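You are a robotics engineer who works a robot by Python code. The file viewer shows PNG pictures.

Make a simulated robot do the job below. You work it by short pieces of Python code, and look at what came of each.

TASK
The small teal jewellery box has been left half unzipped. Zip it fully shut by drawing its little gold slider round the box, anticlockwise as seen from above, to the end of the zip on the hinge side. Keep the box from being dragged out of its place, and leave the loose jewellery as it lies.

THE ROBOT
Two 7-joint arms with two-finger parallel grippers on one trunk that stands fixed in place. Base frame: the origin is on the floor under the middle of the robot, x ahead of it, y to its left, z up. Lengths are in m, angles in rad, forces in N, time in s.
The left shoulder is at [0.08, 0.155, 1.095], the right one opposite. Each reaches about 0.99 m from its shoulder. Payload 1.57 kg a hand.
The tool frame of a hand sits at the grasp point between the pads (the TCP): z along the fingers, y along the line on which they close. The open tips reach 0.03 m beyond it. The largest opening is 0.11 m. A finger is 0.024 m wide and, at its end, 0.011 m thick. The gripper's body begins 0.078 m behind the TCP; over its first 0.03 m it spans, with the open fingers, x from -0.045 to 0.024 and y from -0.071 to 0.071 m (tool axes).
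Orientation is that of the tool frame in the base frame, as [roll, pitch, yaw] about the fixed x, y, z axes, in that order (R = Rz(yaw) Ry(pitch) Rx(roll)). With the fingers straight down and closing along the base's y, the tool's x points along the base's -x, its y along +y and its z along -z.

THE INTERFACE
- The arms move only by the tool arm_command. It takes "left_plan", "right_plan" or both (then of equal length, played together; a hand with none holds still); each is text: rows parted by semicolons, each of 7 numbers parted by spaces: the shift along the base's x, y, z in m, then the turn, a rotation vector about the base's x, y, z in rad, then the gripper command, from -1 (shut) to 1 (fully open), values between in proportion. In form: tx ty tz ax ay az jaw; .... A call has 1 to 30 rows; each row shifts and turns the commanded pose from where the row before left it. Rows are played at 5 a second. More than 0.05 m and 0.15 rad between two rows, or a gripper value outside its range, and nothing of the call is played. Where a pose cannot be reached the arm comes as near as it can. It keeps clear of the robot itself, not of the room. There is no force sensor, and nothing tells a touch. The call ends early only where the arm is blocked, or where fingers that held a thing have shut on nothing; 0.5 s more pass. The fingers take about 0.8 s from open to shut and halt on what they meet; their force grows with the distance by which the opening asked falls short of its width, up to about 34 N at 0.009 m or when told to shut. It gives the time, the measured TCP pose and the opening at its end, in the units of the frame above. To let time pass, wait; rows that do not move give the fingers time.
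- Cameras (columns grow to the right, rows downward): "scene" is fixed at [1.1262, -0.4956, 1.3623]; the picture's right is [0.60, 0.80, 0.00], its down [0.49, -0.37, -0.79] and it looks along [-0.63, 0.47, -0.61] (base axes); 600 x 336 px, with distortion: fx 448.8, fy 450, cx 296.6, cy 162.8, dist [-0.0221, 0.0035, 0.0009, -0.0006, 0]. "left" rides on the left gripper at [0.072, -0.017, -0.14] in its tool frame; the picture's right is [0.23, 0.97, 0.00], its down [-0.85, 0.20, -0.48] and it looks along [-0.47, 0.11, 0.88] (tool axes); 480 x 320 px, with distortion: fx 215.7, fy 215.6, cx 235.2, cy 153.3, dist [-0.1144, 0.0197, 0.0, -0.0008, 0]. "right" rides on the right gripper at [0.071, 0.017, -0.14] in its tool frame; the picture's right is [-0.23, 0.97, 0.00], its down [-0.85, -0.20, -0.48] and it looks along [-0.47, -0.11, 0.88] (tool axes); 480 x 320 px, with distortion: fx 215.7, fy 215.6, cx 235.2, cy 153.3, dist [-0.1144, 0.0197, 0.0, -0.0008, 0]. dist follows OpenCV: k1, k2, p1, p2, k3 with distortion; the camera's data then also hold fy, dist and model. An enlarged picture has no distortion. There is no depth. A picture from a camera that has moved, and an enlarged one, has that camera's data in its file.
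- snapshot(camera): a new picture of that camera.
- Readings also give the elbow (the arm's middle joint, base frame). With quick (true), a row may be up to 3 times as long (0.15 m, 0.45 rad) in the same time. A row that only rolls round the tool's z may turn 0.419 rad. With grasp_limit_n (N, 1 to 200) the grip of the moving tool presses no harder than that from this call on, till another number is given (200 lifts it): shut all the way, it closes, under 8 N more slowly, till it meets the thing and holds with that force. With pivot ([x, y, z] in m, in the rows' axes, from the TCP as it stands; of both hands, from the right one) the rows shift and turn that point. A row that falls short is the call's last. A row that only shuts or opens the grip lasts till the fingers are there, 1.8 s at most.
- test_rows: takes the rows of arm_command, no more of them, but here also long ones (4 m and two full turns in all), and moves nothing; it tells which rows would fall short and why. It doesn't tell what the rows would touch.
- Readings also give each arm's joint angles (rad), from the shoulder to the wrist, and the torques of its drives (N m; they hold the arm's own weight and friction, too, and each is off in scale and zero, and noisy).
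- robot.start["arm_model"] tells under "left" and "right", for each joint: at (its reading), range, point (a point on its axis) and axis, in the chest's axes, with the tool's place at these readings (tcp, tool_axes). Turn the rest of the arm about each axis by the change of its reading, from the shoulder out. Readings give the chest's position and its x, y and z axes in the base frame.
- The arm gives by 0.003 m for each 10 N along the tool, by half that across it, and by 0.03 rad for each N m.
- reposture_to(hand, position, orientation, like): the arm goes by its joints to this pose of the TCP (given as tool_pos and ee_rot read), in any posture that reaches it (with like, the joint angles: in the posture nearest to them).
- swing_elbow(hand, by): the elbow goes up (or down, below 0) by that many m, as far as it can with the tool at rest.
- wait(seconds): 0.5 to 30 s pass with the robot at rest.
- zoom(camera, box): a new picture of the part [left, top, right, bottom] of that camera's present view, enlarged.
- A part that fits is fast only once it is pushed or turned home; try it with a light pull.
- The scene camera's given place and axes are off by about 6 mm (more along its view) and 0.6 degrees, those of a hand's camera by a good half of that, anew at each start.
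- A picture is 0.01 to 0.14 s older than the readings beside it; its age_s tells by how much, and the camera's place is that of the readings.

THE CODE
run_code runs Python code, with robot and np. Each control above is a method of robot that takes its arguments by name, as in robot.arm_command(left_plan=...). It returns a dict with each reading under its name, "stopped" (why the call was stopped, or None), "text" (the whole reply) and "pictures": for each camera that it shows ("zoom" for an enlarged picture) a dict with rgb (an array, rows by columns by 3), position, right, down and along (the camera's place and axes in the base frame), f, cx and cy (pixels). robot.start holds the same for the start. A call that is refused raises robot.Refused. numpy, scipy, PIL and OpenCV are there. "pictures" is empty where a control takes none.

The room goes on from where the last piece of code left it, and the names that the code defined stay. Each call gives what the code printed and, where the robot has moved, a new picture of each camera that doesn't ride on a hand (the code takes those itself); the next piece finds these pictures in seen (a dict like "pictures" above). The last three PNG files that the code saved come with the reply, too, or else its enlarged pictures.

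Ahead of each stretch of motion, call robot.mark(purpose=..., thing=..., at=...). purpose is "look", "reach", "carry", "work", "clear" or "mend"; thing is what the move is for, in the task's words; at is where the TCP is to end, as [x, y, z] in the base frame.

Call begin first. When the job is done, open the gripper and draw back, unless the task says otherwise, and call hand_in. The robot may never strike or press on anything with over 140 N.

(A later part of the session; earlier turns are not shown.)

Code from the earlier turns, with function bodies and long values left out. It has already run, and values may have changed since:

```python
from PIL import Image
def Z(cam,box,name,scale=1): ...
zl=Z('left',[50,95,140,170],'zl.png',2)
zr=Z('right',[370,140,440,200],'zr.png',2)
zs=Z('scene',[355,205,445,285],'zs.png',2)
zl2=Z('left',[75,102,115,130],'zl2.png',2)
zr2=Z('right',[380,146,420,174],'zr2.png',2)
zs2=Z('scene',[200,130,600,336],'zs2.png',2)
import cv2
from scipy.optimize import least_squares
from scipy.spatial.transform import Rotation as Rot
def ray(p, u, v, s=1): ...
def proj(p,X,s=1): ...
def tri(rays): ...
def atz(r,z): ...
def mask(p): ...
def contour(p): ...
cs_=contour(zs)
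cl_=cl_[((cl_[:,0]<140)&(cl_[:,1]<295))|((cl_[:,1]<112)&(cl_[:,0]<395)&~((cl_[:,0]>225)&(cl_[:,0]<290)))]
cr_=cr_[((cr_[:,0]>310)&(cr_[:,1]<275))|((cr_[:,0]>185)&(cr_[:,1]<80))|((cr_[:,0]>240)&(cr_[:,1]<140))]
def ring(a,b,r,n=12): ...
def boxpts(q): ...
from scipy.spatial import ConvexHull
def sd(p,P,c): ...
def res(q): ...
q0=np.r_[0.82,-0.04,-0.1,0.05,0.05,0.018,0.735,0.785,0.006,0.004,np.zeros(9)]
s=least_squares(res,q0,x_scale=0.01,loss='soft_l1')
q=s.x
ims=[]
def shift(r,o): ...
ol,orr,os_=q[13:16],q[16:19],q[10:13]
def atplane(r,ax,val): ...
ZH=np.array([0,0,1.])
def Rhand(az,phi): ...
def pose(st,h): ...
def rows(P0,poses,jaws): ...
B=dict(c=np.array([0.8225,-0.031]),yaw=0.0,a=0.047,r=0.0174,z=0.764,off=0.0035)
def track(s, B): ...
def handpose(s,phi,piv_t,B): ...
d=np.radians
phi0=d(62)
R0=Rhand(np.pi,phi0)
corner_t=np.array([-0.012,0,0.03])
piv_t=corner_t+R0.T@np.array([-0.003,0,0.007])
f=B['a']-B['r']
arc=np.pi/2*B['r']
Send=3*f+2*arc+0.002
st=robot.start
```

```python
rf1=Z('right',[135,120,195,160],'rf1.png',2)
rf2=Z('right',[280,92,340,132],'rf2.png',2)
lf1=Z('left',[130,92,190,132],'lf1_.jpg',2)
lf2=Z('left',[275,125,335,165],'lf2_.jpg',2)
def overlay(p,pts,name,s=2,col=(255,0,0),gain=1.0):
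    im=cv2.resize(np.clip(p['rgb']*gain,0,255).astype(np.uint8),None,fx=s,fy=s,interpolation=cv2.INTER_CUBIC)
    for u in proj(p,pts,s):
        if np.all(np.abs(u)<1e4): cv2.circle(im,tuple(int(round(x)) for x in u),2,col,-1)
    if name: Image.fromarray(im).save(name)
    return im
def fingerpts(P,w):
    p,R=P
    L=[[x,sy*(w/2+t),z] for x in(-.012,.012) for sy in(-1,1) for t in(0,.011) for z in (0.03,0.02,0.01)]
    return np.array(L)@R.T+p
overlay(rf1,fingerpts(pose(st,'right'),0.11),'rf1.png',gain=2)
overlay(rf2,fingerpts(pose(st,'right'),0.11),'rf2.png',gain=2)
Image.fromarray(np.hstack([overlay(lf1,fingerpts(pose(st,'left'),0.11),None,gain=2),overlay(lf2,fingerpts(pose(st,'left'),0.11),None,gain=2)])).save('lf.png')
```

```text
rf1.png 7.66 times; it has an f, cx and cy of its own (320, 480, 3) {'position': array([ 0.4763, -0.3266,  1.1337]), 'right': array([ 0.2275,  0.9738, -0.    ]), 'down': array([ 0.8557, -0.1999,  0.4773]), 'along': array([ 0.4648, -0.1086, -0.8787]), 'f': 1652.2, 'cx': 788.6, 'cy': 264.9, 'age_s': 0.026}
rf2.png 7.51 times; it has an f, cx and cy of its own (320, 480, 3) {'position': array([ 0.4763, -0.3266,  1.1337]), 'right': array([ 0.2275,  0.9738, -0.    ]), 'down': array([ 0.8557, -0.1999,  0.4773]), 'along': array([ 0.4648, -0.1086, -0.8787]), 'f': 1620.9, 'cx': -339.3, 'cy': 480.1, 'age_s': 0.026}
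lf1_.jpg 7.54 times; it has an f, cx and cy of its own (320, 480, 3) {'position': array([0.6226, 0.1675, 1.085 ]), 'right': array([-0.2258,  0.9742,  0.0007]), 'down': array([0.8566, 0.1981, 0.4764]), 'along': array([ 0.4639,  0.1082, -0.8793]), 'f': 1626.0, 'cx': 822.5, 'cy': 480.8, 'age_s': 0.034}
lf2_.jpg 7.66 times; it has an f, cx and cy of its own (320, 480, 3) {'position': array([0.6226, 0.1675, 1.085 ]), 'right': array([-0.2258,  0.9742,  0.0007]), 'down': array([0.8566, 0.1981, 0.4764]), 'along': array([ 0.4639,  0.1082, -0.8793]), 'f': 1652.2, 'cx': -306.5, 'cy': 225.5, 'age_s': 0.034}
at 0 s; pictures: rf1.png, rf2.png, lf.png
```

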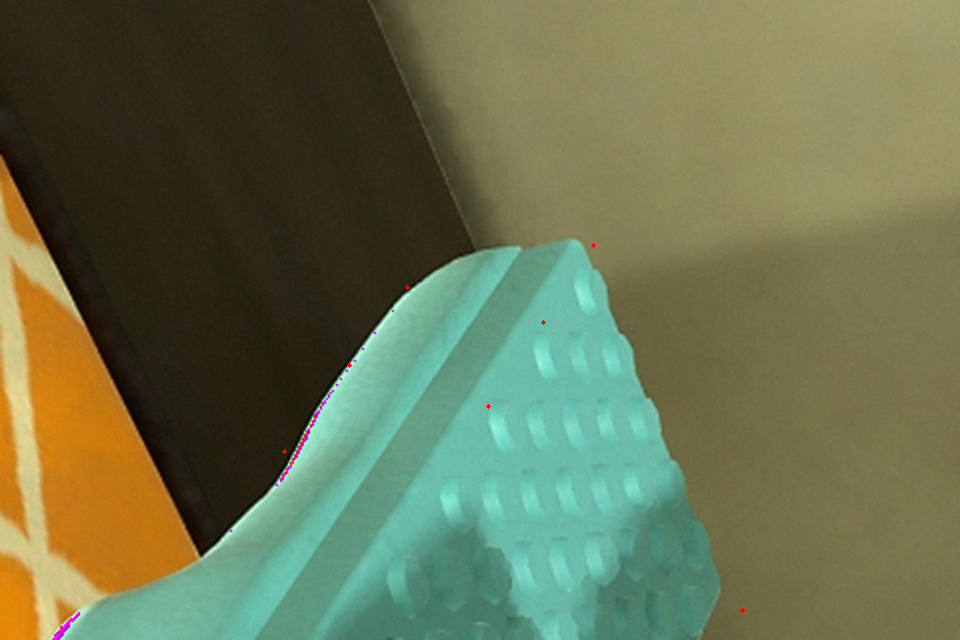

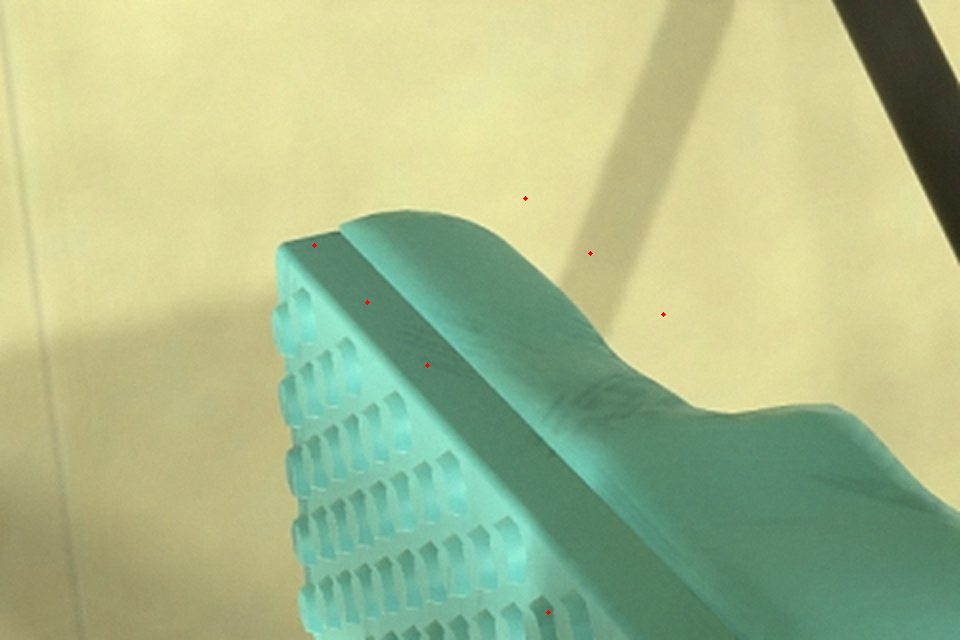

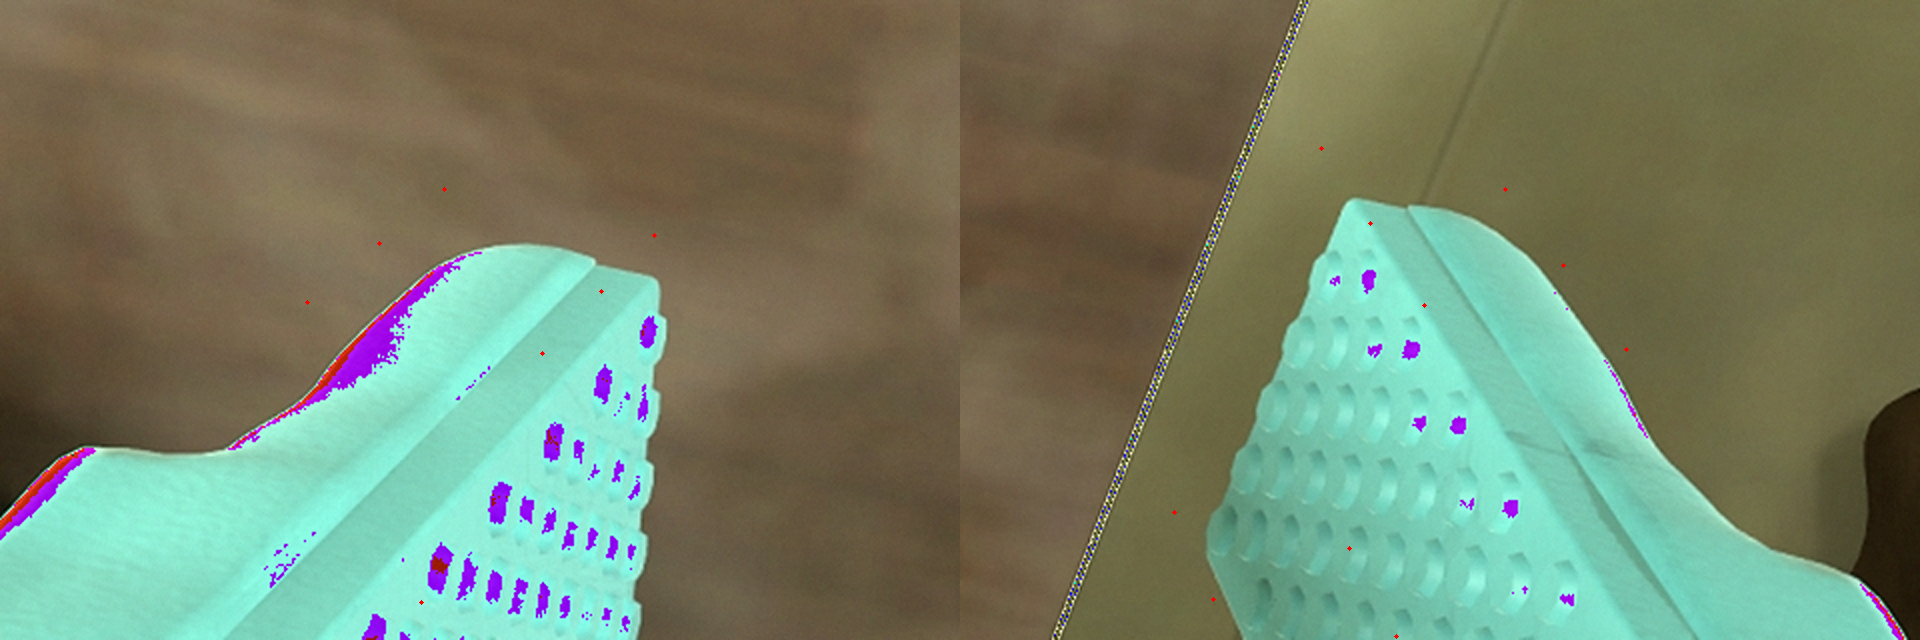

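```python
def overlay(p,pts,name,s=2,col=(255,0,0),gain=1.0):
    im=cv2.resize(np.clip(p['rgb'].astype(float)*gain,0,255).astype(np.uint8),None,fx=s,fy=s,interpolation=cv2.INTER_CUBIC)
    if pts is not None:
      for u in proj(p,pts,s):
        if np.all(np.abs(u)<1e4): cv2.circle(im,tuple(int(round(x)) for x in u),2,col,-1)
    if name: Image.fromarray(im).save(name)
    return im
def handboxes(w,side):
    cy=0.017 if side=='right' else -0.017
    return [((-.012,.012),(w/2,w/2+.011),(0,.03)),((-.012,.012),(-w/2-.011,-w/2),(0,.03)),
            ((-.014,.014),(w/2,w/2+.017),(-.078,0)),((-.014,.014),(-w/2-.017,-w/2),(-.078,0)),
            ((-.026,.026),(-.068,.068),(-.125,-.078)),((-.047,0),(-.022,.022),(-.125,-.078)),
            ((-.042,.042),(-.042,.042),(-.29,-.125)),((.03,.095),(cy-.03,cy+.03),(-.175,-.125))]
def hpts(P,w,side):
    L=[]
    for b in handboxes(w,side):
        g=np.meshgrid(*[np.linspace(lo,hi,max(2,int((hi-lo)/0.01)+1)) for lo,hi in b]);L.append(np.stack([x.ravel() for x in g],1))
    return np.concatenate(L)@P[1].T+P[0]
def hdist(X,P,w,side):
    Y=(X-P[0])@P[1];m=9
    for b in handboxes(w,side):
        b=np.array(b);m=min(m,np.linalg.norm(np.maximum(0,np.maximum(b[:,0]-Y,Y-b[:,1])),axis=1).min())
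    return m
def handpose2(s,phi,tw,piv_t,B,dr=0):
    p,az=track(s,B); n=np.array([np.cos(az),np.sin(az),0])
    R=Rot.from_rotvec(n*tw).as_matrix()@Rhand(az,phi)
    return p+(B['off']+dr)*n-R@piv_t,R
def sched(s):
    ph=np.interp(s,[0,f,f+arc,3*f+arc,3*f+1.7*arc],[15,15,8,-5,-20])
    tw=np.interp(s,[f+arc,3*f+arc,3*f+1.3*arc,3*f+2*arc],[0,13,13,0])
    return d(ph),d(tw)
S=np.r_[0.002,f,np.linspace(f,f+arc,5)[1:],2*f+arc,np.linspace(3*f+arc,3*f+2*arc,9),Send]
poses=[handpose(0.002,phi0,piv_t,B)]+[handpose2(s,*sched(s),piv_t,B) for s in S]
print([float(round(np.linalg.norm(p-0.243*R[:,2]-[0.08,-0.154,1.095]),3)) for p,R in poses])
def leftpose(c,az,th):
    R=Rhand(az,th)
    return np.array(c)-R@np.array([0.012,0,0.03]),R
for az in (105,115,125):
  for th in (45,55):
    PL=leftpose([0.822,-0.017,0.787],d(az),d(th))
    X=hpts(PL,0.035,'left')
    print(az,th,round(np.linalg.norm(PL[0]-0.243*PL[1][:,2]-[0.08,0.156,1.095]),3),np.array([hdist(X,P,0.008,'right') for P in poses]).round(3))
PL=leftpose([0.822,-0.017,0.787],d(115),d(50))
print(robot.test_rows(right_plan=rows(pose(st,'right'),poses,-0.85),left_plan=rows(pose(st,'left'),[PL]*len(poses),-0.36))['text'])
```

```text
[0.514, 0.623, 0.619, 0.629, 0.654, 0.685, 0.716, 0.717, 0.72, 0.722, 0.721, 0.724, 0.726, 0.725, 0.724, 0.726, 0.727, 0.728]
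105 45 0.702 [0.036 0.    0.006 0.03  0.049 0.05  0.049 0.045 0.038 0.039 0.041 0.039 0.036 0.028 0.016 0.012 0.009 0.008]
105 55 0.701 [0.036 0.    0.022 0.043 0.051 0.053 0.052 0.048 0.043 0.045 0.045 0.045 0.04  0.034 0.028 0.023 0.018 0.016]
115 45 0.673 [0.037 0.    0.    0.016 0.043 0.049 0.045 0.041 0.036 0.036 0.036 0.038 0.037 0.029 0.02  0.014 0.01  0.009]
115 55 0.666 [0.037 0.    0.007 0.027 0.051 0.051 0.048 0.044 0.041 0.041 0.042 0.044 0.043 0.038 0.033 0.027 0.021 0.02 ]
125 45 0.645 [0.036 0.    0.    0.005 0.03  0.048 0.042 0.038 0.033 0.032 0.032 0.034 0.035 0.03  0.023 0.017 0.011 0.01 ]
125 55 0.634 [0.03  0.    0.    0.012 0.036 0.05  0.045 0.041 0.038 0.037 0.037 0.039 0.04  0.037 0.033 0.029 0.022 0.022]
every row is in reach
at 0 s; pictures: scene
```

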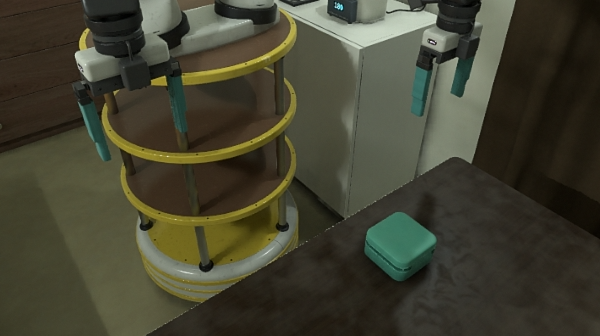

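```python
def sched(s):
    ph=np.interp(s,[0,f,f+arc,3*f+arc,3*f+1.7*arc],[35,27,12,-5,-20])
    tw=np.interp(s,[f+arc,3*f+arc,3*f+1.3*arc,3*f+2*arc],[0,13,13,0])
    return d(ph),d(tw)
poses=[handpose(0.002,phi0,piv_t,B)]+[handpose2(s,*sched(s),piv_t,B) for s in S]
for cy in (-0.017,-0.012):
 for az in (97,103):
  for th in (56,62):
    PL=leftpose([0.821,cy,0.787],d(az),d(th))
    X=hpts(PL,0.04,'left')
    print(cy,az,th,round(np.linalg.norm(PL[0]-0.243*PL[1][:,2]-[0.08,0.156,1.095]),3),round(X[:,2].min(),3),np.array([hdist(X,P,0.008,'right') for P in poses]).round(3))
AM=robot.start['arm_model']
def fk(h,qj,st,full=False):
    m=AM[h];R=np.eye(3);t=np.zeros(3);ax=[];pt=[]
    C=np.array(st['chest axes']).T;c=np.array(st['chest position'])
    for i in range(7):
        a=np.array(m['axis'][i]);a/=np.linalg.norm(a);p=np.array(m['point'][i])
        ax.append(C@R@a);pt.append(C@(R@p+t)+c)
        Ri=Rot.from_rotvec(a*(qj[i]-m['at'][i])).as_matrix()
        t=R@(p-Ri@p)+t;R=R@Ri
    P=(C@(R@np.array(m['tcp'])+t)+c,C@R@np.array(m['tool_axes']).T)
    return (P,np.array(ax),np.array(pt)) if full else P
def ik(h,P,q0,st):
    def r(qj):
        p,R=fk(h,qj,st);return np.r_[(p-P[0])*100,Rot.from_matrix(R@P[1].T).as_rotvec()*30,(qj-q0)*0.1]
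    rg=np.array(AM[h]['range']);s=least_squares(r,q0,bounds=(rg[:,0],rg[:,1]));return s.x,np.linalg.norm(s.fun[:6])
qj=np.array(st['right_joint angles'])
for P in poses:
    qj,e=ik('right',P,qj,st);print(qj.round(2),round(e,3),fk('right',qj,st,True)[2][3])
PL=leftpose([0.821,-0.014,0.787],d(102),d(60))
qj,e=ik('left',PL,np.array(st['left_joint angles']),st);print('L',qj,e,fk('left',qj,st,True)[2])
print(robot.test_rows(left_plan=rows(pose(st,'left'),[PL],-0.27))['text'])
```

```text
-0.017 97 56 0.73 0.787 [0.034 0.03  0.037 0.047 0.054 0.058 0.058 0.053 0.046 0.047 0.047 0.042 0.036 0.03  0.024 0.02  0.015 0.013]
-0.017 97 62 0.735 0.786 [0.034 0.032 0.037 0.047 0.055 0.06  0.06  0.055 0.048 0.048 0.048 0.044 0.038 0.032 0.026 0.021 0.016 0.015]
-0.017 103 56 0.708 0.787 [0.034 0.02  0.03  0.046 0.053 0.056 0.055 0.05  0.044 0.046 0.046 0.045 0.039 0.033 0.027 0.022 0.017 0.016]
-0.017 103 62 0.711 0.786 [0.034 0.021 0.036 0.047 0.054 0.058 0.058 0.052 0.047 0.047 0.047 0.047 0.041 0.035 0.029 0.024 0.019 0.018]
-0.012 97 56 0.731 0.787 [0.034 0.033 0.039 0.05  0.057 0.062 0.063 0.058 0.049 0.05  0.051 0.047 0.041 0.035 0.029 0.024 0.019 0.017]
-0.012 97 62 0.735 0.786 [0.034 0.033 0.039 0.05  0.059 0.064 0.065 0.06  0.05  0.05  0.051 0.049 0.043 0.036 0.031 0.026 0.021 0.019]
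-0.012 103 56 0.708 0.787 [0.034 0.023 0.035 0.049 0.056 0.06  0.06  0.055 0.048 0.048 0.049 0.049 0.044 0.037 0.032 0.027 0.022 0.02 ]
-0.012 103 62 0.711 0.786 [0.034 0.025 0.038 0.049 0.058 0.062 0.062 0.057 0.049 0.049 0.049 0.05  0.046 0.039 0.034 0.029 0.024 0.022]
[-0.19  1.21 -0.01  1.83  0.29 -0.98 -0.21] 0.001 [ 0.4527 -0.0988  1.21  ]
[-0.39  1.07 -0.28  1.67  0.46 -0.14 -0.2 ] 0.001 [ 0.4187 -0.0527  1.2691]
[-0.37  1.06 -0.34  1.59  0.44  0.08 -0.21] 0.0 [ 0.4209 -0.0634  1.2706]
[-0.1   1.03 -0.09  1.52  0.25  0.23 -0.59] 0.0 [ 0.4346 -0.1489  1.2666]
[ 0.04  1.08  0.04  1.33  0.12  0.49 -0.93] 0.0 [ 0.4441 -0.1894  1.2412]
[ 0.08  1.18  0.1   1.07  0.01  0.79 -1.24] 0.0 [ 0.4565 -0.197   1.2023]
[ 0.06  1.32  0.12  0.75 -0.08  1.07 -1.56] 0.001 [ 0.4688 -0.1812  1.1509]
[-0.03  1.32  0.03  0.75 -0.16  0.97 -1.47] 0.0 [ 0.469  -0.151   1.1564]
[-0.12  1.35 -0.09  0.72 -0.24  0.89 -1.33] 0.0 [ 0.4682 -0.1178  1.1505]
[-0.11  1.36 -0.06  0.7  -0.28  0.88 -1.51] 0.0 [ 0.4689 -0.1196  1.1465]
[-0.1   1.36 -0.03  0.7  -0.32  0.85 -1.68] 0.0 [ 0.4691 -0.1221  1.1468]
[-0.1   1.37  0.    0.67 -0.35  0.85 -1.86] 0.0 [ 0.4698 -0.1226  1.1409]
[-0.1   1.39  0.03  0.64 -0.39  0.86 -2.04] 0.0 [ 0.4704 -0.1208  1.1344]
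[-0.1   1.39  0.05  0.66 -0.43  0.83 -2.21] 0.0 [ 0.4702 -0.1203  1.136 ]
[-0.09  1.38  0.09  0.67 -0.47  0.8  -2.4 ] 0.0 [ 0.4703 -0.1231  1.1374]
[-0.07  1.4   0.15  0.64 -0.49  0.82 -2.61] 0.0 [ 0.4711 -0.1268  1.1312]
[-0.05  1.4   0.2   0.63 -0.51  0.82 -2.82] 0.0 [ 0.4716 -0.1302  1.1281]
[-0.06  1.4   0.2   0.63 -0.51  0.82 -2.82] 0.0 [ 0.4716 -0.1289  1.1276]
L [ 0.3679  1.518   0.7528  0.7777  0.1707  0.9388 -1.7773] 0.00120907767110979 [[0.0797 0.1324 0.9475]
 [0.0796 0.1563 1.0955]
 [0.1893 0.199  1.0949]
 [0.456  0.2703 1.0696]
 [0.5693 0.2718 1.0376]
 [0.7732 0.2114 0.9339]
 [0.7857 0.1521 0.8989]]
every row is in reach
at 0 s; pictures: scene
```

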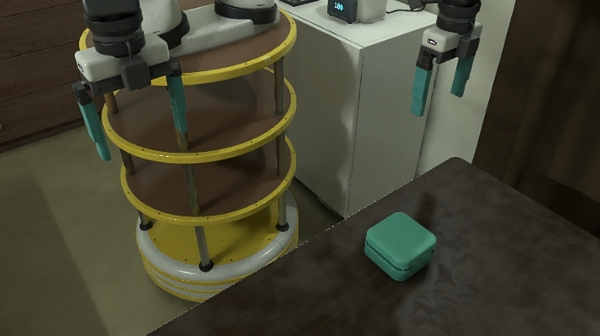

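```python
cmd={'left':pose(st,'left'),'right':pose(st,'right')}
log=[st]
def jw(w): return w/0.055-1
def ease(u): return u*u*(3-2*u)
def interp(P0,P1,u):
    rv=Rot.from_matrix(P1[1]@P0[1].T).as_rotvec()
    return P0[0]+(P1[0]-P0[0])*u,Rot.from_rotvec(rv*u).as_matrix()@P0[1]
def line(P0,P1,n): return [interp(P0,P1,ease((i+1)/n)) for i in range(n)]
def report(r):
    print('stopped',r['stopped'],'t',r['clock'])
    for h in('left','right'):
        p,R=pose(r,h)
        print(h,p,'err',(p-cmd[h][0])*1000,Rot.from_matrix(R@cmd[h][1].T).as_rotvec(),'w',r[h+'_gripper_width'],'\n   q',r[h+'_joint angles'],'tau',r[h+'_joint torques'])
def go(h,poses,jaws,**kw):
    global st
    r=robot.arm_command(**{h+'_plan':rows(cmd[h],poses,jaws)},**kw)
    cmd[h]=poses[-1]; st=r; log.append(r); report(r); return r
PLh=leftpose([0.821,-0.015,0.799],d(101),d(58))
path=line(cmd['left'],PLh,18)
jl=[1+(jw(0.04)-1)*min(1,(i+1)/10) for i in range(18)]
print([round(float(hpts(P,(j+1)*0.055,'left')[:,2].min()),3) for P,j in zip(path,jl)])
robot.mark(purpose='reach',thing='jewellery box lid, to hold the box in place',at=[float(x) for x in PLh[0]-[0,0,0.013]])
r=go('left',path,jl)
print(r['text'],r['pictures'].keys())
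l1=robot.snapshot(camera='left')['pictures']['left']
overlay(l1,boxpts(q),'l1.png',gain=1.3)
```

```text
[0.913, 0.909, 0.902, 0.894, 0.885, 0.876, 0.866, 0.856, 0.847, 0.838, 0.83, 0.822, 0.815, 0.81, 0.805, 0.802, 0.8, 0.799]
stopped None t 4.8
left [0.8157 0.0055 0.8255] err [-1.6589  1.7682  0.4258] [-0.0003 -0.002  -0.0007] w 0.0398 
   q [0.407, 1.499, 0.869, 0.831, -0.016, 0.925, -1.676] tau [-4.02, -30.53, 7.58, -3.27, 0.93, 0.2, -0.03]
right [ 0.5479 -0.3413  0.9952] err [0.3 0.3 0.2] [0. 0. 0.] w 0.1099 
   q [0.325, 0.396, -0.012, 1.808, -0.187, 0.892, -0.22] tau [-2.09, -17.92, 1.49, -7.73, -0.05, -0.22, -0.09]
clock: 4.8
left_tool_pos: [0.8157, 0.0055, 0.8255]
left_ee_rot: [3.138, 1.013, 1.759]
left_gripper_width: 0.0398
left_joint angles: [0.407, 1.499, 0.869, 0.831, -0.016, 0.925, -1.676]
left_joint torques: [-4.02, -30.53, 7.58, -3.27, 0.93, 0.2, -0.03]
left_elbow: [0.4528, 0.2844, 1.0773]
right_tool_pos: [0.5479, -0.3413, 0.9952]
right_ee_rot: [3.141, -0.002, -3.141]
right_gripper_width: 0.1099
right_joint angles: [0.325, 0.396, -0.012, 1.808, -0.187, 0.892, -0.22]
right_joint torques: [-2.09, -17.92, 1.49, -7.73, -0.05, -0.22, -0.09]
right_elbow: [0.2571, -0.2689, 1.4291]
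left joints allow a turn about the tool's z of: [1.571, -5.061]
chest position: [0.0839, 0.001, 1.0951]
chest axes: [[1.0, 0.0, -0.0039], [0.0, 1.0, 0.0002], [0.0039, -0.0002, 1.0]] dict_keys([])
at 5 s; pictures: scene, l1.png
```

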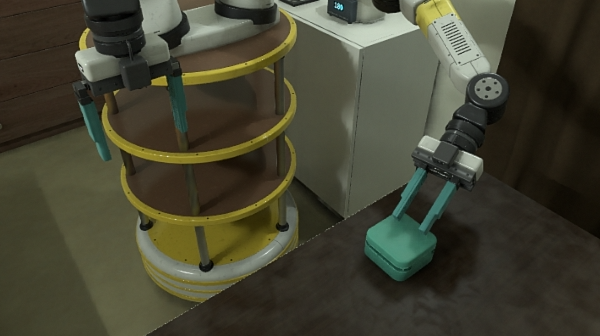

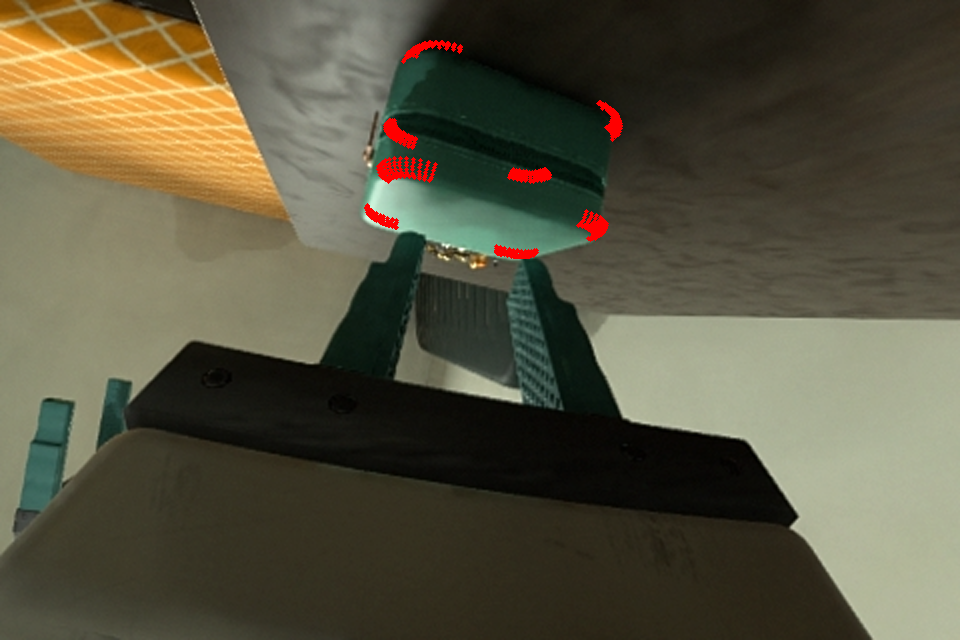

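```python
stL1=st
l1b=Z('left',[165,10,325,140],'l1b.png',2)
l1t=Z('left',[160,48,215,92],'l1t.png',2)
l1j=Z('left',[195,115,285,200],'l1j.png',2)
overlay(l1b,None,'l1b.png',gain=1.8);overlay(l1t,None,'l1t.png',gain=1.8);overlay(l1j,None,'l1j.png',gain=1.5)
for uv in [(432,246),(478,258),(497,262),(425,274),(505,292)]: print(atz(ray(l1,*uv,2),0.737))
```

```text
l1b.png 2.27 times; it has an f, cx and cy of its own (320, 480, 3) {'position': array([0.7696, 0.156 , 0.8385]), 'right': array([ 0.9332,  0.3058, -0.1885]), 'down': array([ 0.2007, -0.0087,  0.9796]), 'along': array([ 0.2979, -0.9521, -0.0694]), 'f': 488.6, 'cx': 214.9, 'cy': 350.1, 'age_s': 0.03}
l1t.png 6.67 times; it has an f, cx and cy of its own (320, 480, 3) {'position': array([0.7696, 0.156 , 0.8385]), 'right': array([ 0.9332,  0.3058, -0.1885]), 'down': array([ 0.2007, -0.0087,  0.9796]), 'along': array([ 0.2979, -0.9521, -0.0694]), 'f': 1439.3, 'cx': 569.3, 'cy': 733.3, 'age_s': 0.03}
l1j.png 3.72 times; it has an f, cx and cy of its own (320, 480, 3) {'position': array([0.7696, 0.156 , 0.8385]), 'right': array([ 0.9332,  0.3058, -0.1885]), 'down': array([ 0.2007, -0.0087,  0.9796]), 'along': array([ 0.2979, -0.9521, -0.0694]), 'f': 803.1, 'cx': 221.7, 'cy': 144.0, 'age_s': 0.03}
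[ 0.8676 -0.3624  0.737 ]
[ 0.9296 -0.3652  0.737 ]
[ 0.9541 -0.36    0.737 ]
[ 0.9186 -0.6453  0.737 ]
[ 1.0816 -0.6375  0.737 ]
at 5 s; pictures: l1b.png, l1t.png, l1j.png
```

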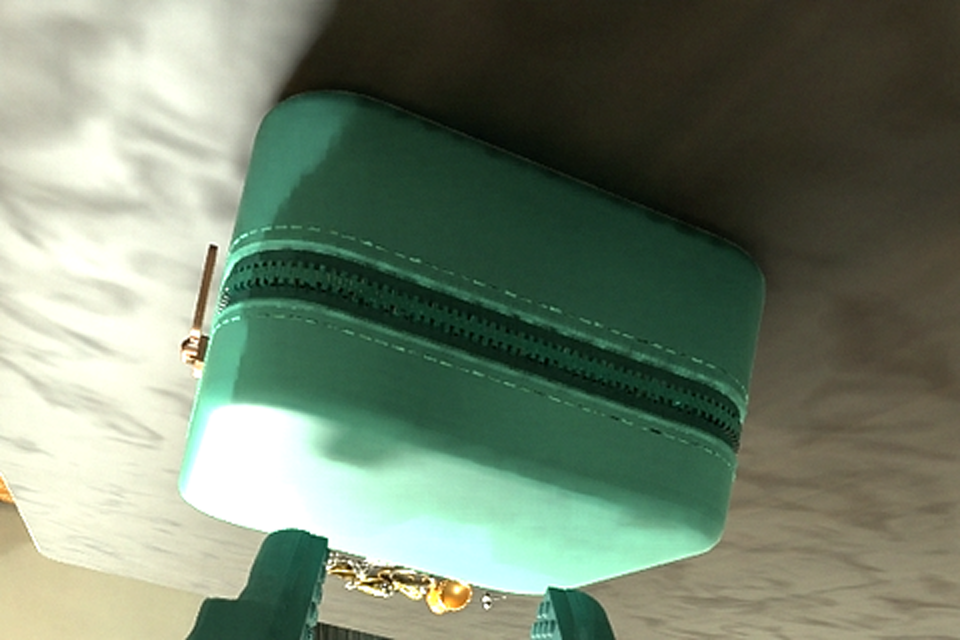

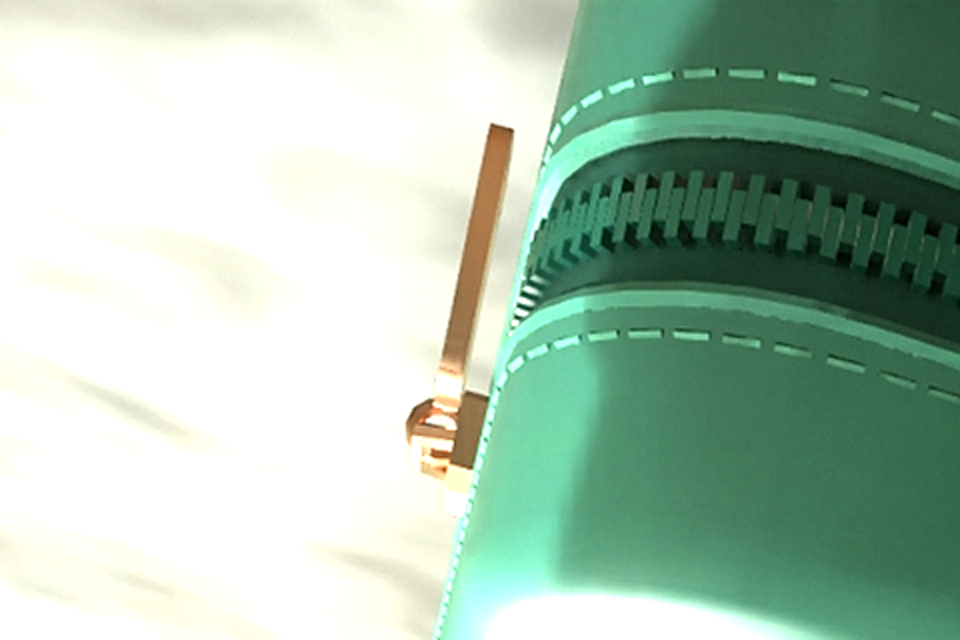

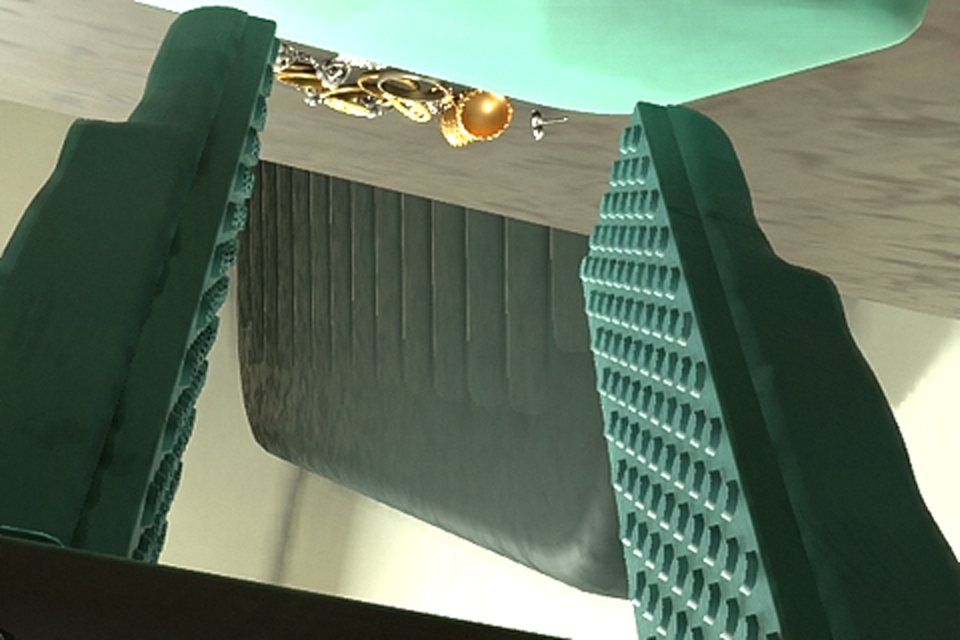

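```python
st0=robot.start
def corr(p,e):
    A=np.stack([p['right'],p['down'],p['along']],1)
    U,_,V=np.linalg.svd(A);A=U@V
    A2=A@Rot.from_rotvec(e[3:]).as_matrix()
    o=dict(p);o['position']=p['position']+A@e[:3];o['right'],o['down'],o['along']=A2.T
    return o
cl1=contour(l1b); cl1=cl1[(cl1[:,1]<255)|((cl1[:,0]>310)&(cl1[:,1]<290))]
sil=[('scene',zs,cs_[::6]),('left',zl,cl_[::5]),('right',zr,cr_[::4]),('left',l1b,cl1[::5])]
feat=[('logo','left',zl2,582,209),('logo','right',zr2,346,256),
      ('bridge','left',zl2,445,275),('bridge','right',zr2,463,339),('bridge','left',l1t,420,455),
      ('end','left',zl2,612,196),('end','right',zr2,328,238),('end','left',l1t,490,130)]
fing=[('right',rf1,st0,1,-1,577,239),('right',rf1,st0,-1,-1,714,592),('right',rf2,st0,1,1,278,244),
      ('left',lf1,st0,1,-1,659,277),('left',lf2,st0,1,1,390,198),('left',lf2,st0,-1,1,250,562),
      ('left',l1j,stL1,1,-1,276,22),('left',l1j,stL1,1,1,638,101),('left',l1j,stL1,-1,1,583,283)]
def BA(sil,feat,fing,x0=None):
    names=sorted({f_[0] for f_ in feat})
    def un(x): return x[:10],{'scene':x[10:16],'left':x[16:22],'right':x[22:28]},x[28:31],{n:x[31+3*i:34+3*i] for i,n in enumerate(names)}
    def r(x):
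        b,E,fg,F=un(x);P=boxpts(b);o=[]
        for c,p,pts in sil: o.append(sd(corr(p,E[c]),P,pts)/1.5)
        for n,c,p,u,v in feat: o.append((proj(corr(p,E[c]),F[n],2)[0]-[u,v])/4)
        for c,p,s_,sx,sy,u,v in fing:
            pp,R=pose(s_,c);X=pp+R@[sx*fg[0],sy*(s_[c+'_gripper_width']/2+fg[1]),fg[2]]
            o.append((proj(corr(p,E[c]),X,2)[0]-[u,v])/3)
        o+= [E['scene'][:3]/0.006,E['scene'][3:]/0.008]
        for c in('left','right'): o+=[E[c][:3]/0.0025,E[c][3:]/0.005]
        o.append((fg-[0.012,0.0005,0.03])/0.001);o.append([(b[9]-0.004)/0.002,(b[3]-b[4])/0.001])
        return np.concatenate(o)
    x=np.r_[q[:10],np.zeros(18),0.012,0.0005,0.03,np.tile([0.772,-0.033,0.76],len(names))]
    s=least_squares(r,x,x_scale=0.01,loss='soft_l1');b,E,fg,F=un(s.x)
    sg=np.sqrt(np.diag(np.linalg.pinv(s.jac.T@s.jac)))
    print('box',b,'\n +-',sg[:10],'\n',E,'\nfinger',fg,'\n',F,'rms',np.sqrt(np.mean(s.fun**2)))
    k=sum(len(z[2]) for z in sil);print(s.fun[k:].round(1))
    return b,E,fg,F
b,E,fg,F=BA(sil,feat,fing)
im=overlay(corr(l1b,E['left']),boxpts(b),None,gain=1.5)
for u in cl1: cv2.circle(im,tuple(int(x*2) for x in u),1,(255,255,0),-1)
Image.fromarray(im).save('f0.png')
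```

```text
box [ 0.8187 -0.0317  0.0034  0.0473  0.0479  0.0188  0.7354  0.7856 -0.      0.0071] 
 +- [0.0004 0.0009 0.0037 0.0003 0.0003 0.0005 0.0012 0.0009 0.0002 0.0014] 
 {'scene': array([ 0.0037,  0.0045,  0.0011, -0.0035,  0.0029,  0.0004]), 'left': array([-0.0002, -0.0009, -0.0005,  0.0027, -0.0023,  0.0028]), 'right': array([ 0.0015,  0.0016, -0.003 ,  0.0013,  0.0006, -0.0023])} 
finger [0.0118 0.0003 0.0285] 
 {'bridge': array([ 0.7681, -0.0321,  0.7689]), 'end': array([ 0.7678, -0.0312,  0.7481]), 'logo': array([ 0.768 , -0.0317,  0.7521])} rms 4.780524279751371
[-1.8 -0.   2.8 -0.  -1.9 -0.1  1.1 -0.2  2.8 -2.3 -0.1 -0.5  2.2 -0.7  0.9  0.3 -2.3 -0.2  0.6  0.5  0.7  0.3 -1.5  0.2 -3.1 -3.6 -4.4 -6.1  3.9
  2.2  1.6  1.3  1.5  0.6  0.6  0.7  0.2 -0.4  0.4  0.1 -0.1 -0.4 -0.2  0.5 -0.5  0.6  0.6  0.6 -1.2  0.3  0.1 -0.5 -0.2 -0.2 -1.5  1.6 -0.6]
at 5 s; pictures: f0.png
```

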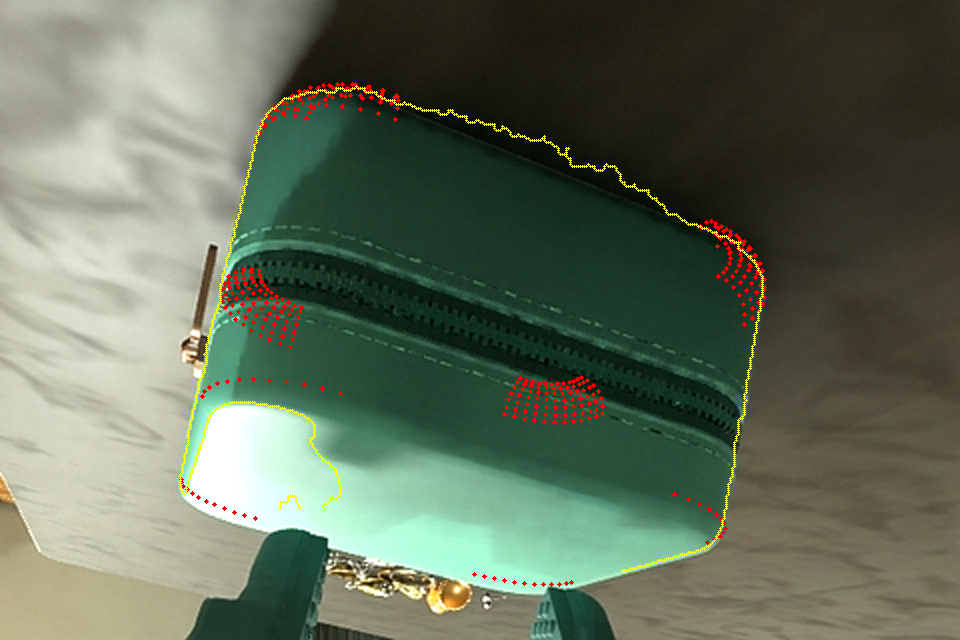

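```python
cl1=(np.array([(262,122),(272,106),(295,94),(330,89),(370,96),(420,115),(500,148),(580,181),(660,213),(730,241),(755,262),(764,290),(757,340),(750,385),(735,485),(724,530),(713,549),(660,564),(610,579),(530,594),(490,591),(400,565),(350,552),(240,523),(200,510),(180,490),(186,450),(197,400),(236,225),(250,165)])+0.5)/2-0.5
cl1=np.repeat(cl1,2,0)
sil=[('scene',zs,cs_[::6]),('left',zl,cl_[::5]),('right',zr,cr_[::4]),('left',l1b,cl1)]
def BA(sil,feat,fing,verbose=True):
    names=sorted({f_[0] for f_ in feat})
    key=lambda p: tuple(np.round(p['position'],3))
    views=sorted({key(z[1]) for z in sil if z[0]!='scene'}|{key(z[2]) for z in feat})
    n0=31+3*len(names)
    def un(x): return x[:10],{'scene':x[10:16],'left':x[16:22],'right':x[22:28]},x[28:31],{n:x[31+3*i:34+3*i] for i,n in enumerate(names)},{v:x[n0+6*i:n0+6+6*i] for i,v in enumerate(views)}
    def r(x):
        b,E,fg,F,V=un(x);P=boxpts(b);o=[]
        cc=lambda c,p: corr(p,E[c]+V.get(key(p),0))
        for c,p,pts in sil: o.append(sd(cc(c,p),P,pts)/1.5)
        for n,c,p,u,v in feat: o.append((proj(cc(c,p),F[n],2)[0]-[u,v])/4)
        for c,p,s_,sx,sy,u,v in fing:
            pp,R=pose(s_,c);X=pp+R@[sx*fg[0],sy*(s_[c+'_gripper_width']/2+fg[1]),fg[2]]
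            o.append((proj(corr(p,E[c]),X,2)[0]-[u,v])/4)
        o+= [E['scene'][:3]/0.006,E['scene'][3:]/0.008]
        for c in('left','right'): o+=[E[c][:3]/0.0025,E[c][3:]/0.005]
        for v in V.values(): o+=[v[:3]/0.0005,v[3:]/0.002]
        o.append((fg-[0.012,0.0005,0.03])/0.001);o.append([(b[9]-0.004)/0.002,(b[3]-b[4])/0.001])
        return np.concatenate(o)
    x=np.r_[q[:10],np.zeros(18),0.012,0.0005,0.03,np.tile([0.772,-0.033,0.76],len(names)),np.zeros(6*len(views))]
    s=least_squares(r,x,x_scale=0.01,loss='soft_l1');b,E,fg,F,V=un(s.x)
    sg=np.sqrt(np.diag(np.linalg.pinv(s.jac.T@s.jac)))
    print('box',b,'\n +-',sg[:10],'\n',E,'\nfinger',fg,'\n',F,'\n',list(V.values()),'rms',np.sqrt(np.mean(s.fun**2)))
    k=sum(len(z[2]) for z in sil);print(s.fun[k:].round(1))
    return b,E,fg,F
b,E,fg,F=BA(sil,feat,fing)
im=overlay(corr(l1b,E['left']),boxpts(b),None,gain=1.5)
Image.fromarray(im).save('f0.png')
for p,s_ in[(zl,st0),(l1b,stL1)]:
    pp,R=pose(s_,'left');print(R.T@(p['position']-pp),R.T@p['along'],R.T@p['right'])
```

```text
box [ 0.8178 -0.0311  0.0029  0.047   0.0473  0.0173  0.7388  0.7886  0.0028  0.0034] 
 +- [0.0007 0.001  0.0038 0.0003 0.0003 0.0005 0.0011 0.001  0.001  0.0011] 
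 {'scene': array([ 0.0026,  0.0045,  0.004 , -0.0017,  0.0054,  0.0028]), 'left': array([-0.0003, -0.0011,  0.0008,  0.0062, -0.003 , -0.0018]), 'right': array([ 0.0011,  0.001 , -0.003 ,  0.0006,  0.0026, -0.0017])} 
finger [0.0118 0.0005 0.0298] 
 {'bridge': array([ 0.7674, -0.0317,  0.7694]), 'end': array([ 0.7674, -0.0312,  0.7482]), 'logo': array([ 0.7675, -0.0316,  0.7518])} 
 [array([-0.    , -0.0001, -0.    ,  0.0003,  0.0002, -0.0006]), array([-0.0001, -0.    ,  0.    ,  0.0003, -0.0004,  0.0005]), array([ 0.0001,  0.0001, -0.0001, -0.0002,  0.0004, -0.0003])] rms 0.4707144813194459
[-0.1  0.1  0.  -0.2 -1.   0.2  0.6 -0.   0.2 -0.8  0.6 -0.1 -0.4 -0.4  0.   0.7 -1.  -0.2  1.   0.1  0.1  0.3 -0.5 -0.2 -0.1 -0.3 -1.6 -1.9  3.2
  1.8  2.3  1.8  1.9  1.4  0.4  0.7  0.7 -0.2  0.7  0.4 -0.1 -0.5  0.3  1.2 -0.6 -0.4  0.4  0.4 -1.2  0.1  0.5 -0.3 -0.1 -0.1 -0.1  0.1  0.1 -0.3
 -0.2 -0.1  0.   0.2 -0.2  0.3  0.2  0.1 -0.2 -0.1  0.2 -0.1 -0.2  0.  -0.2 -0.3 -0.3]
[ 0.0711 -0.0147 -0.1404] [-0.4648  0.1084  0.8788] [ 0.2252  0.9743 -0.0011]
[ 0.0718 -0.0166 -0.1397] [-0.4657  0.1114  0.8779] [ 0.2265  0.974  -0.0035]
at 5 s; pictures: f0.png
```

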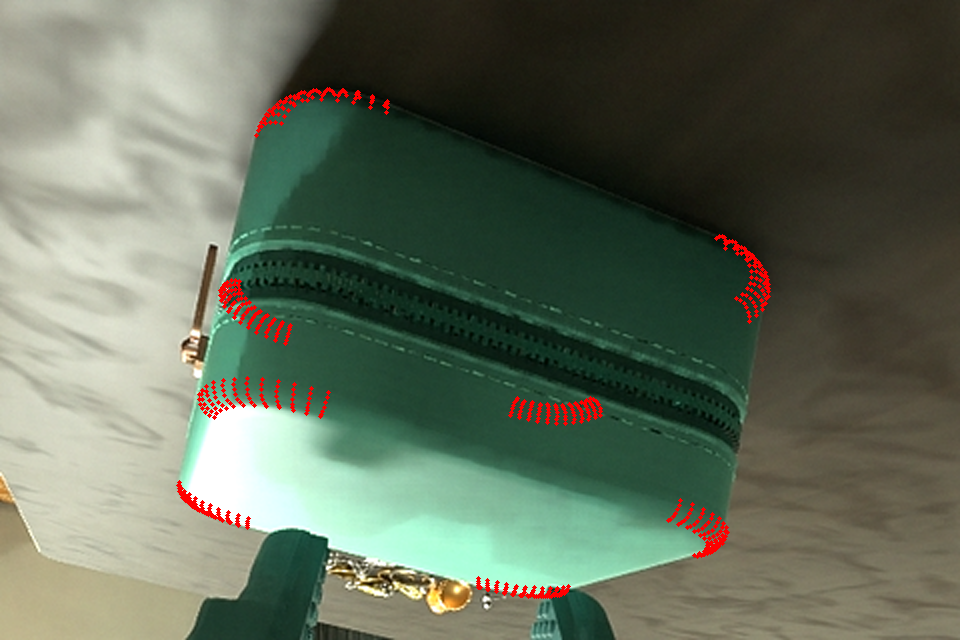

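```python
def camA(p):
    A=np.stack([p['right'],p['down'],p['along']],1);U,_,V=np.linalg.svd(A);return U@V
def mount(h):
    sg=-1 if h=='left' else 1
    al=np.array([-0.4658,-sg*0.1085,0.8782]);al/=np.linalg.norm(al)
    ri=np.array([-sg*0.2268,0.9739,0]);ri-=al*(ri@al);ri/=np.linalg.norm(ri)
    return np.array([0.0715,sg*0.0167,-0.14]),np.stack([ri,np.cross(al,ri),al],1)
def toolfromcam(p,h):
    t,A=mount(h);R=camA(p)@A.T;return p['position']-R@t,R
for p,s_,h in[(zl,st0,'left'),(l1b,stL1,'left'),(zr,st0,'right')]:
    P=toolfromcam(p,h);print(P[0],(P[0]-pose(s_,h)[0])*1000,Rot.from_matrix(P[1]@pose(s_,h)[1].T).as_rotvec())
def fake(p,h,w):
    P=toolfromcam(p,h);return {h+'_tool_pos':P[0],h+'_ee_rot':Rot.from_matrix(P[1]).as_euler('xyz'),h+'_gripper_width':w}
fing=[(c,p,fake(p,c,s_[c+'_gripper_width']),sx,sy,u,v) for c,p,s_,sx,sy,u,v in fing]
b,E,fg,F=BA(sil,feat,fing)
P=toolfromcam(l1b,'left');print('left tip edge',P[0]+P[1]@[0.0118,0,0.03], 'cam-cmd',(P[0]-cmd['left'][0])*1000)
```

```text
[0.6938 0.1842 0.9448] [0.1995 1.9522 0.3412] [ 0.0008  0.0013 -0.0017]
[0.8162 0.0055 0.8251] [ 0.5345  0.0457 -0.4116] [ 0.0006 -0.002   0.0028]
[ 0.5476 -0.3433  0.9936] [ 0.04   -1.7128 -1.3801] [-0.0003 -0.0009 -0.0013]
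box [ 0.8192 -0.0303  0.0029  0.0472  0.0475  0.0173  0.7385  0.7886  0.003   0.0033] 
 +- [0.0007 0.001  0.0037 0.0003 0.0003 0.0005 0.0011 0.001  0.001  0.0012] 
 {'scene': array([ 0.0024,  0.0045, -0.0003, -0.0016,  0.0063,  0.0025]), 'left': array([ 0.0011, -0.0008, -0.0007,  0.0042, -0.0013, -0.0012]), 'right': array([-0.0011,  0.0009, -0.0033,  0.0003,  0.005 , -0.0005])} 
finger [0.0119 0.001  0.0297] 
 {'bridge': array([ 0.7685, -0.0309,  0.7691]), 'end': array([ 0.7685, -0.0304,  0.7478]), 'logo': array([ 0.7686, -0.0308,  0.7514])} 
 [array([ 0.    , -0.    , -0.0001,  0.0002,  0.0009, -0.0004]), array([-0.0002,  0.0001,  0.    , -0.0002, -0.0007, -0.0002]), array([-0.    , -0.0001, -0.0001,  0.0004, -0.0001, -0.0004])] rms 0.38880688338559
[-0.1  0.1  0.  -0.2 -1.1  0.3  0.7  0.   0.1 -1.   0.5 -0.1 -0.3 -0.3 -0.   0.5 -1.  -0.4  1.   0.1 -0.   0.3  0.   0.   0.6  0.7 -1.3 -0.9  0.2
 -0.2  0.6  0.2  0.2 -0.1  0.4  0.7 -0.  -0.2  0.8  0.3  0.5 -0.3 -0.3  0.8 -0.3 -0.2 -0.4  0.4 -1.3  0.1  1.  -0.1  0.1 -0.1 -0.2  0.1  0.4 -0.2
 -0.4  0.2  0.  -0.1 -0.4 -0.1 -0.1 -0.2 -0.2  0.2 -0.  -0.2 -0.1  0.5 -0.3 -0.4 -0.3]
left tip edge [ 0.82   -0.0133  0.7992] cam-cmd [-1.1244  1.8139  0.0142]
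at 5 s; pictures: none, as the robot has not moved
```

```python
P1=(cmd['left'][0]+[-0.002,-0.001,-0.0132],cmd['left'][1])
r=go('left',line(cmd['left'],P1,5),jw(0.04))
def force(h,s1,s0,pt=None):
    P,ax,pts=fk(h,np.array(s1[h+'_joint angles']),s1,True)
    X=P[0]+P[1]@(np.array([0,0,0.03]) if pt is None else pt)
    J=np.cross(ax,X-pts)
    dt=np.array(s1[h+'_joint torques'])-np.array(s0[h+'_joint torques'])
    W=1/np.array([1,1,.7,.7,.15,.15,.1])
    Fo=np.linalg.lstsq(J*W[:,None],dt*W,rcond=None)[0]
    print('dtau',dt,'force by hand',Fo.round(1),'resid',(dt-J@Fo).round(2));return Fo
force('left',st,stL1)
l2b=Z('left',[165,20,325,150],'l2b.png',2)
P=toolfromcam(l2b,'left');print('left tip edge',P[0]+P[1]@[0.0118,0,0.03], 'cam-cmd',(P[0]-cmd['left'][0])*1000,Rot.from_matrix(P[1]@cmd['left'][1].T).as_rotvec())
overlay(corr(l2b,E['left']),boxpts(b)[::3],'l2b.png',gain=1.3)
zs3=Z('scene',[355,195,455,285],'zs3.png',2)
```

```text
stopped None t 6.0
left [0.8155 0.0045 0.815 ] err [0.1411 1.7682 3.1258] [-0.0032 -0.0031  0.0011] w 0.0398 
   q [0.407, 1.52, 0.871, 0.82, -0.014, 0.922, -1.689] tau [-3.67, -26.87, 5.36, -2.48, -0.24, -0.2, -0.14]
right [ 0.5477 -0.3413  0.9954] err [0.1 0.3 0.4] [0. 0. 0.] w 0.1099 
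   q [0.325, 0.396, -0.012, 1.806, -0.187, 0.892, -0.22] tau [-2.34, -17.43, 1.55, -8.1, -0.04, -0.14, -0.08]
dtau [ 0.35  3.66 -2.22  0.79 -1.17 -0.4  -0.11] force by hand [ 1.  -0.8 -6.7] resid [-0.   -0.23  0.5   0.17 -0.07 -0.01 -0.11]
l2b.png 2.29 times; it has an f, cx and cy of its own (320, 480, 3) {'position': array([0.7687, 0.1568, 0.829 ]), 'right': array([ 0.9328,  0.3062, -0.1897]), 'down': array([ 0.2005, -0.0039,  0.9796]), 'along': array([ 0.2992, -0.952 , -0.065 ]), 'f': 495.0, 'cx': 214.7, 'cy': 327.5, 'age_s': 0.035}
left tip edge [ 0.8194 -0.0126  0.7905] cam-cmd [0.1832 3.6177 4.4139] [-0.0043 -0.0042  0.0034]
zs3.png 3.68 times; it has an f, cx and cy of its own (332, 600, 3) {'position': array([ 1.1262, -0.4956,  1.3623]), 'right': array([0.6014, 0.799 , 0.    ]), 'down': array([ 0.4908, -0.3694, -0.7891]), 'along': array([-0.6305,  0.4745, -0.6143]), 'f': 1652.2, 'cx': -100.6, 'cy': -118.4, 'age_s': 0.083}
at 6 s; pictures: scene, l2b.png, zs3.png
```

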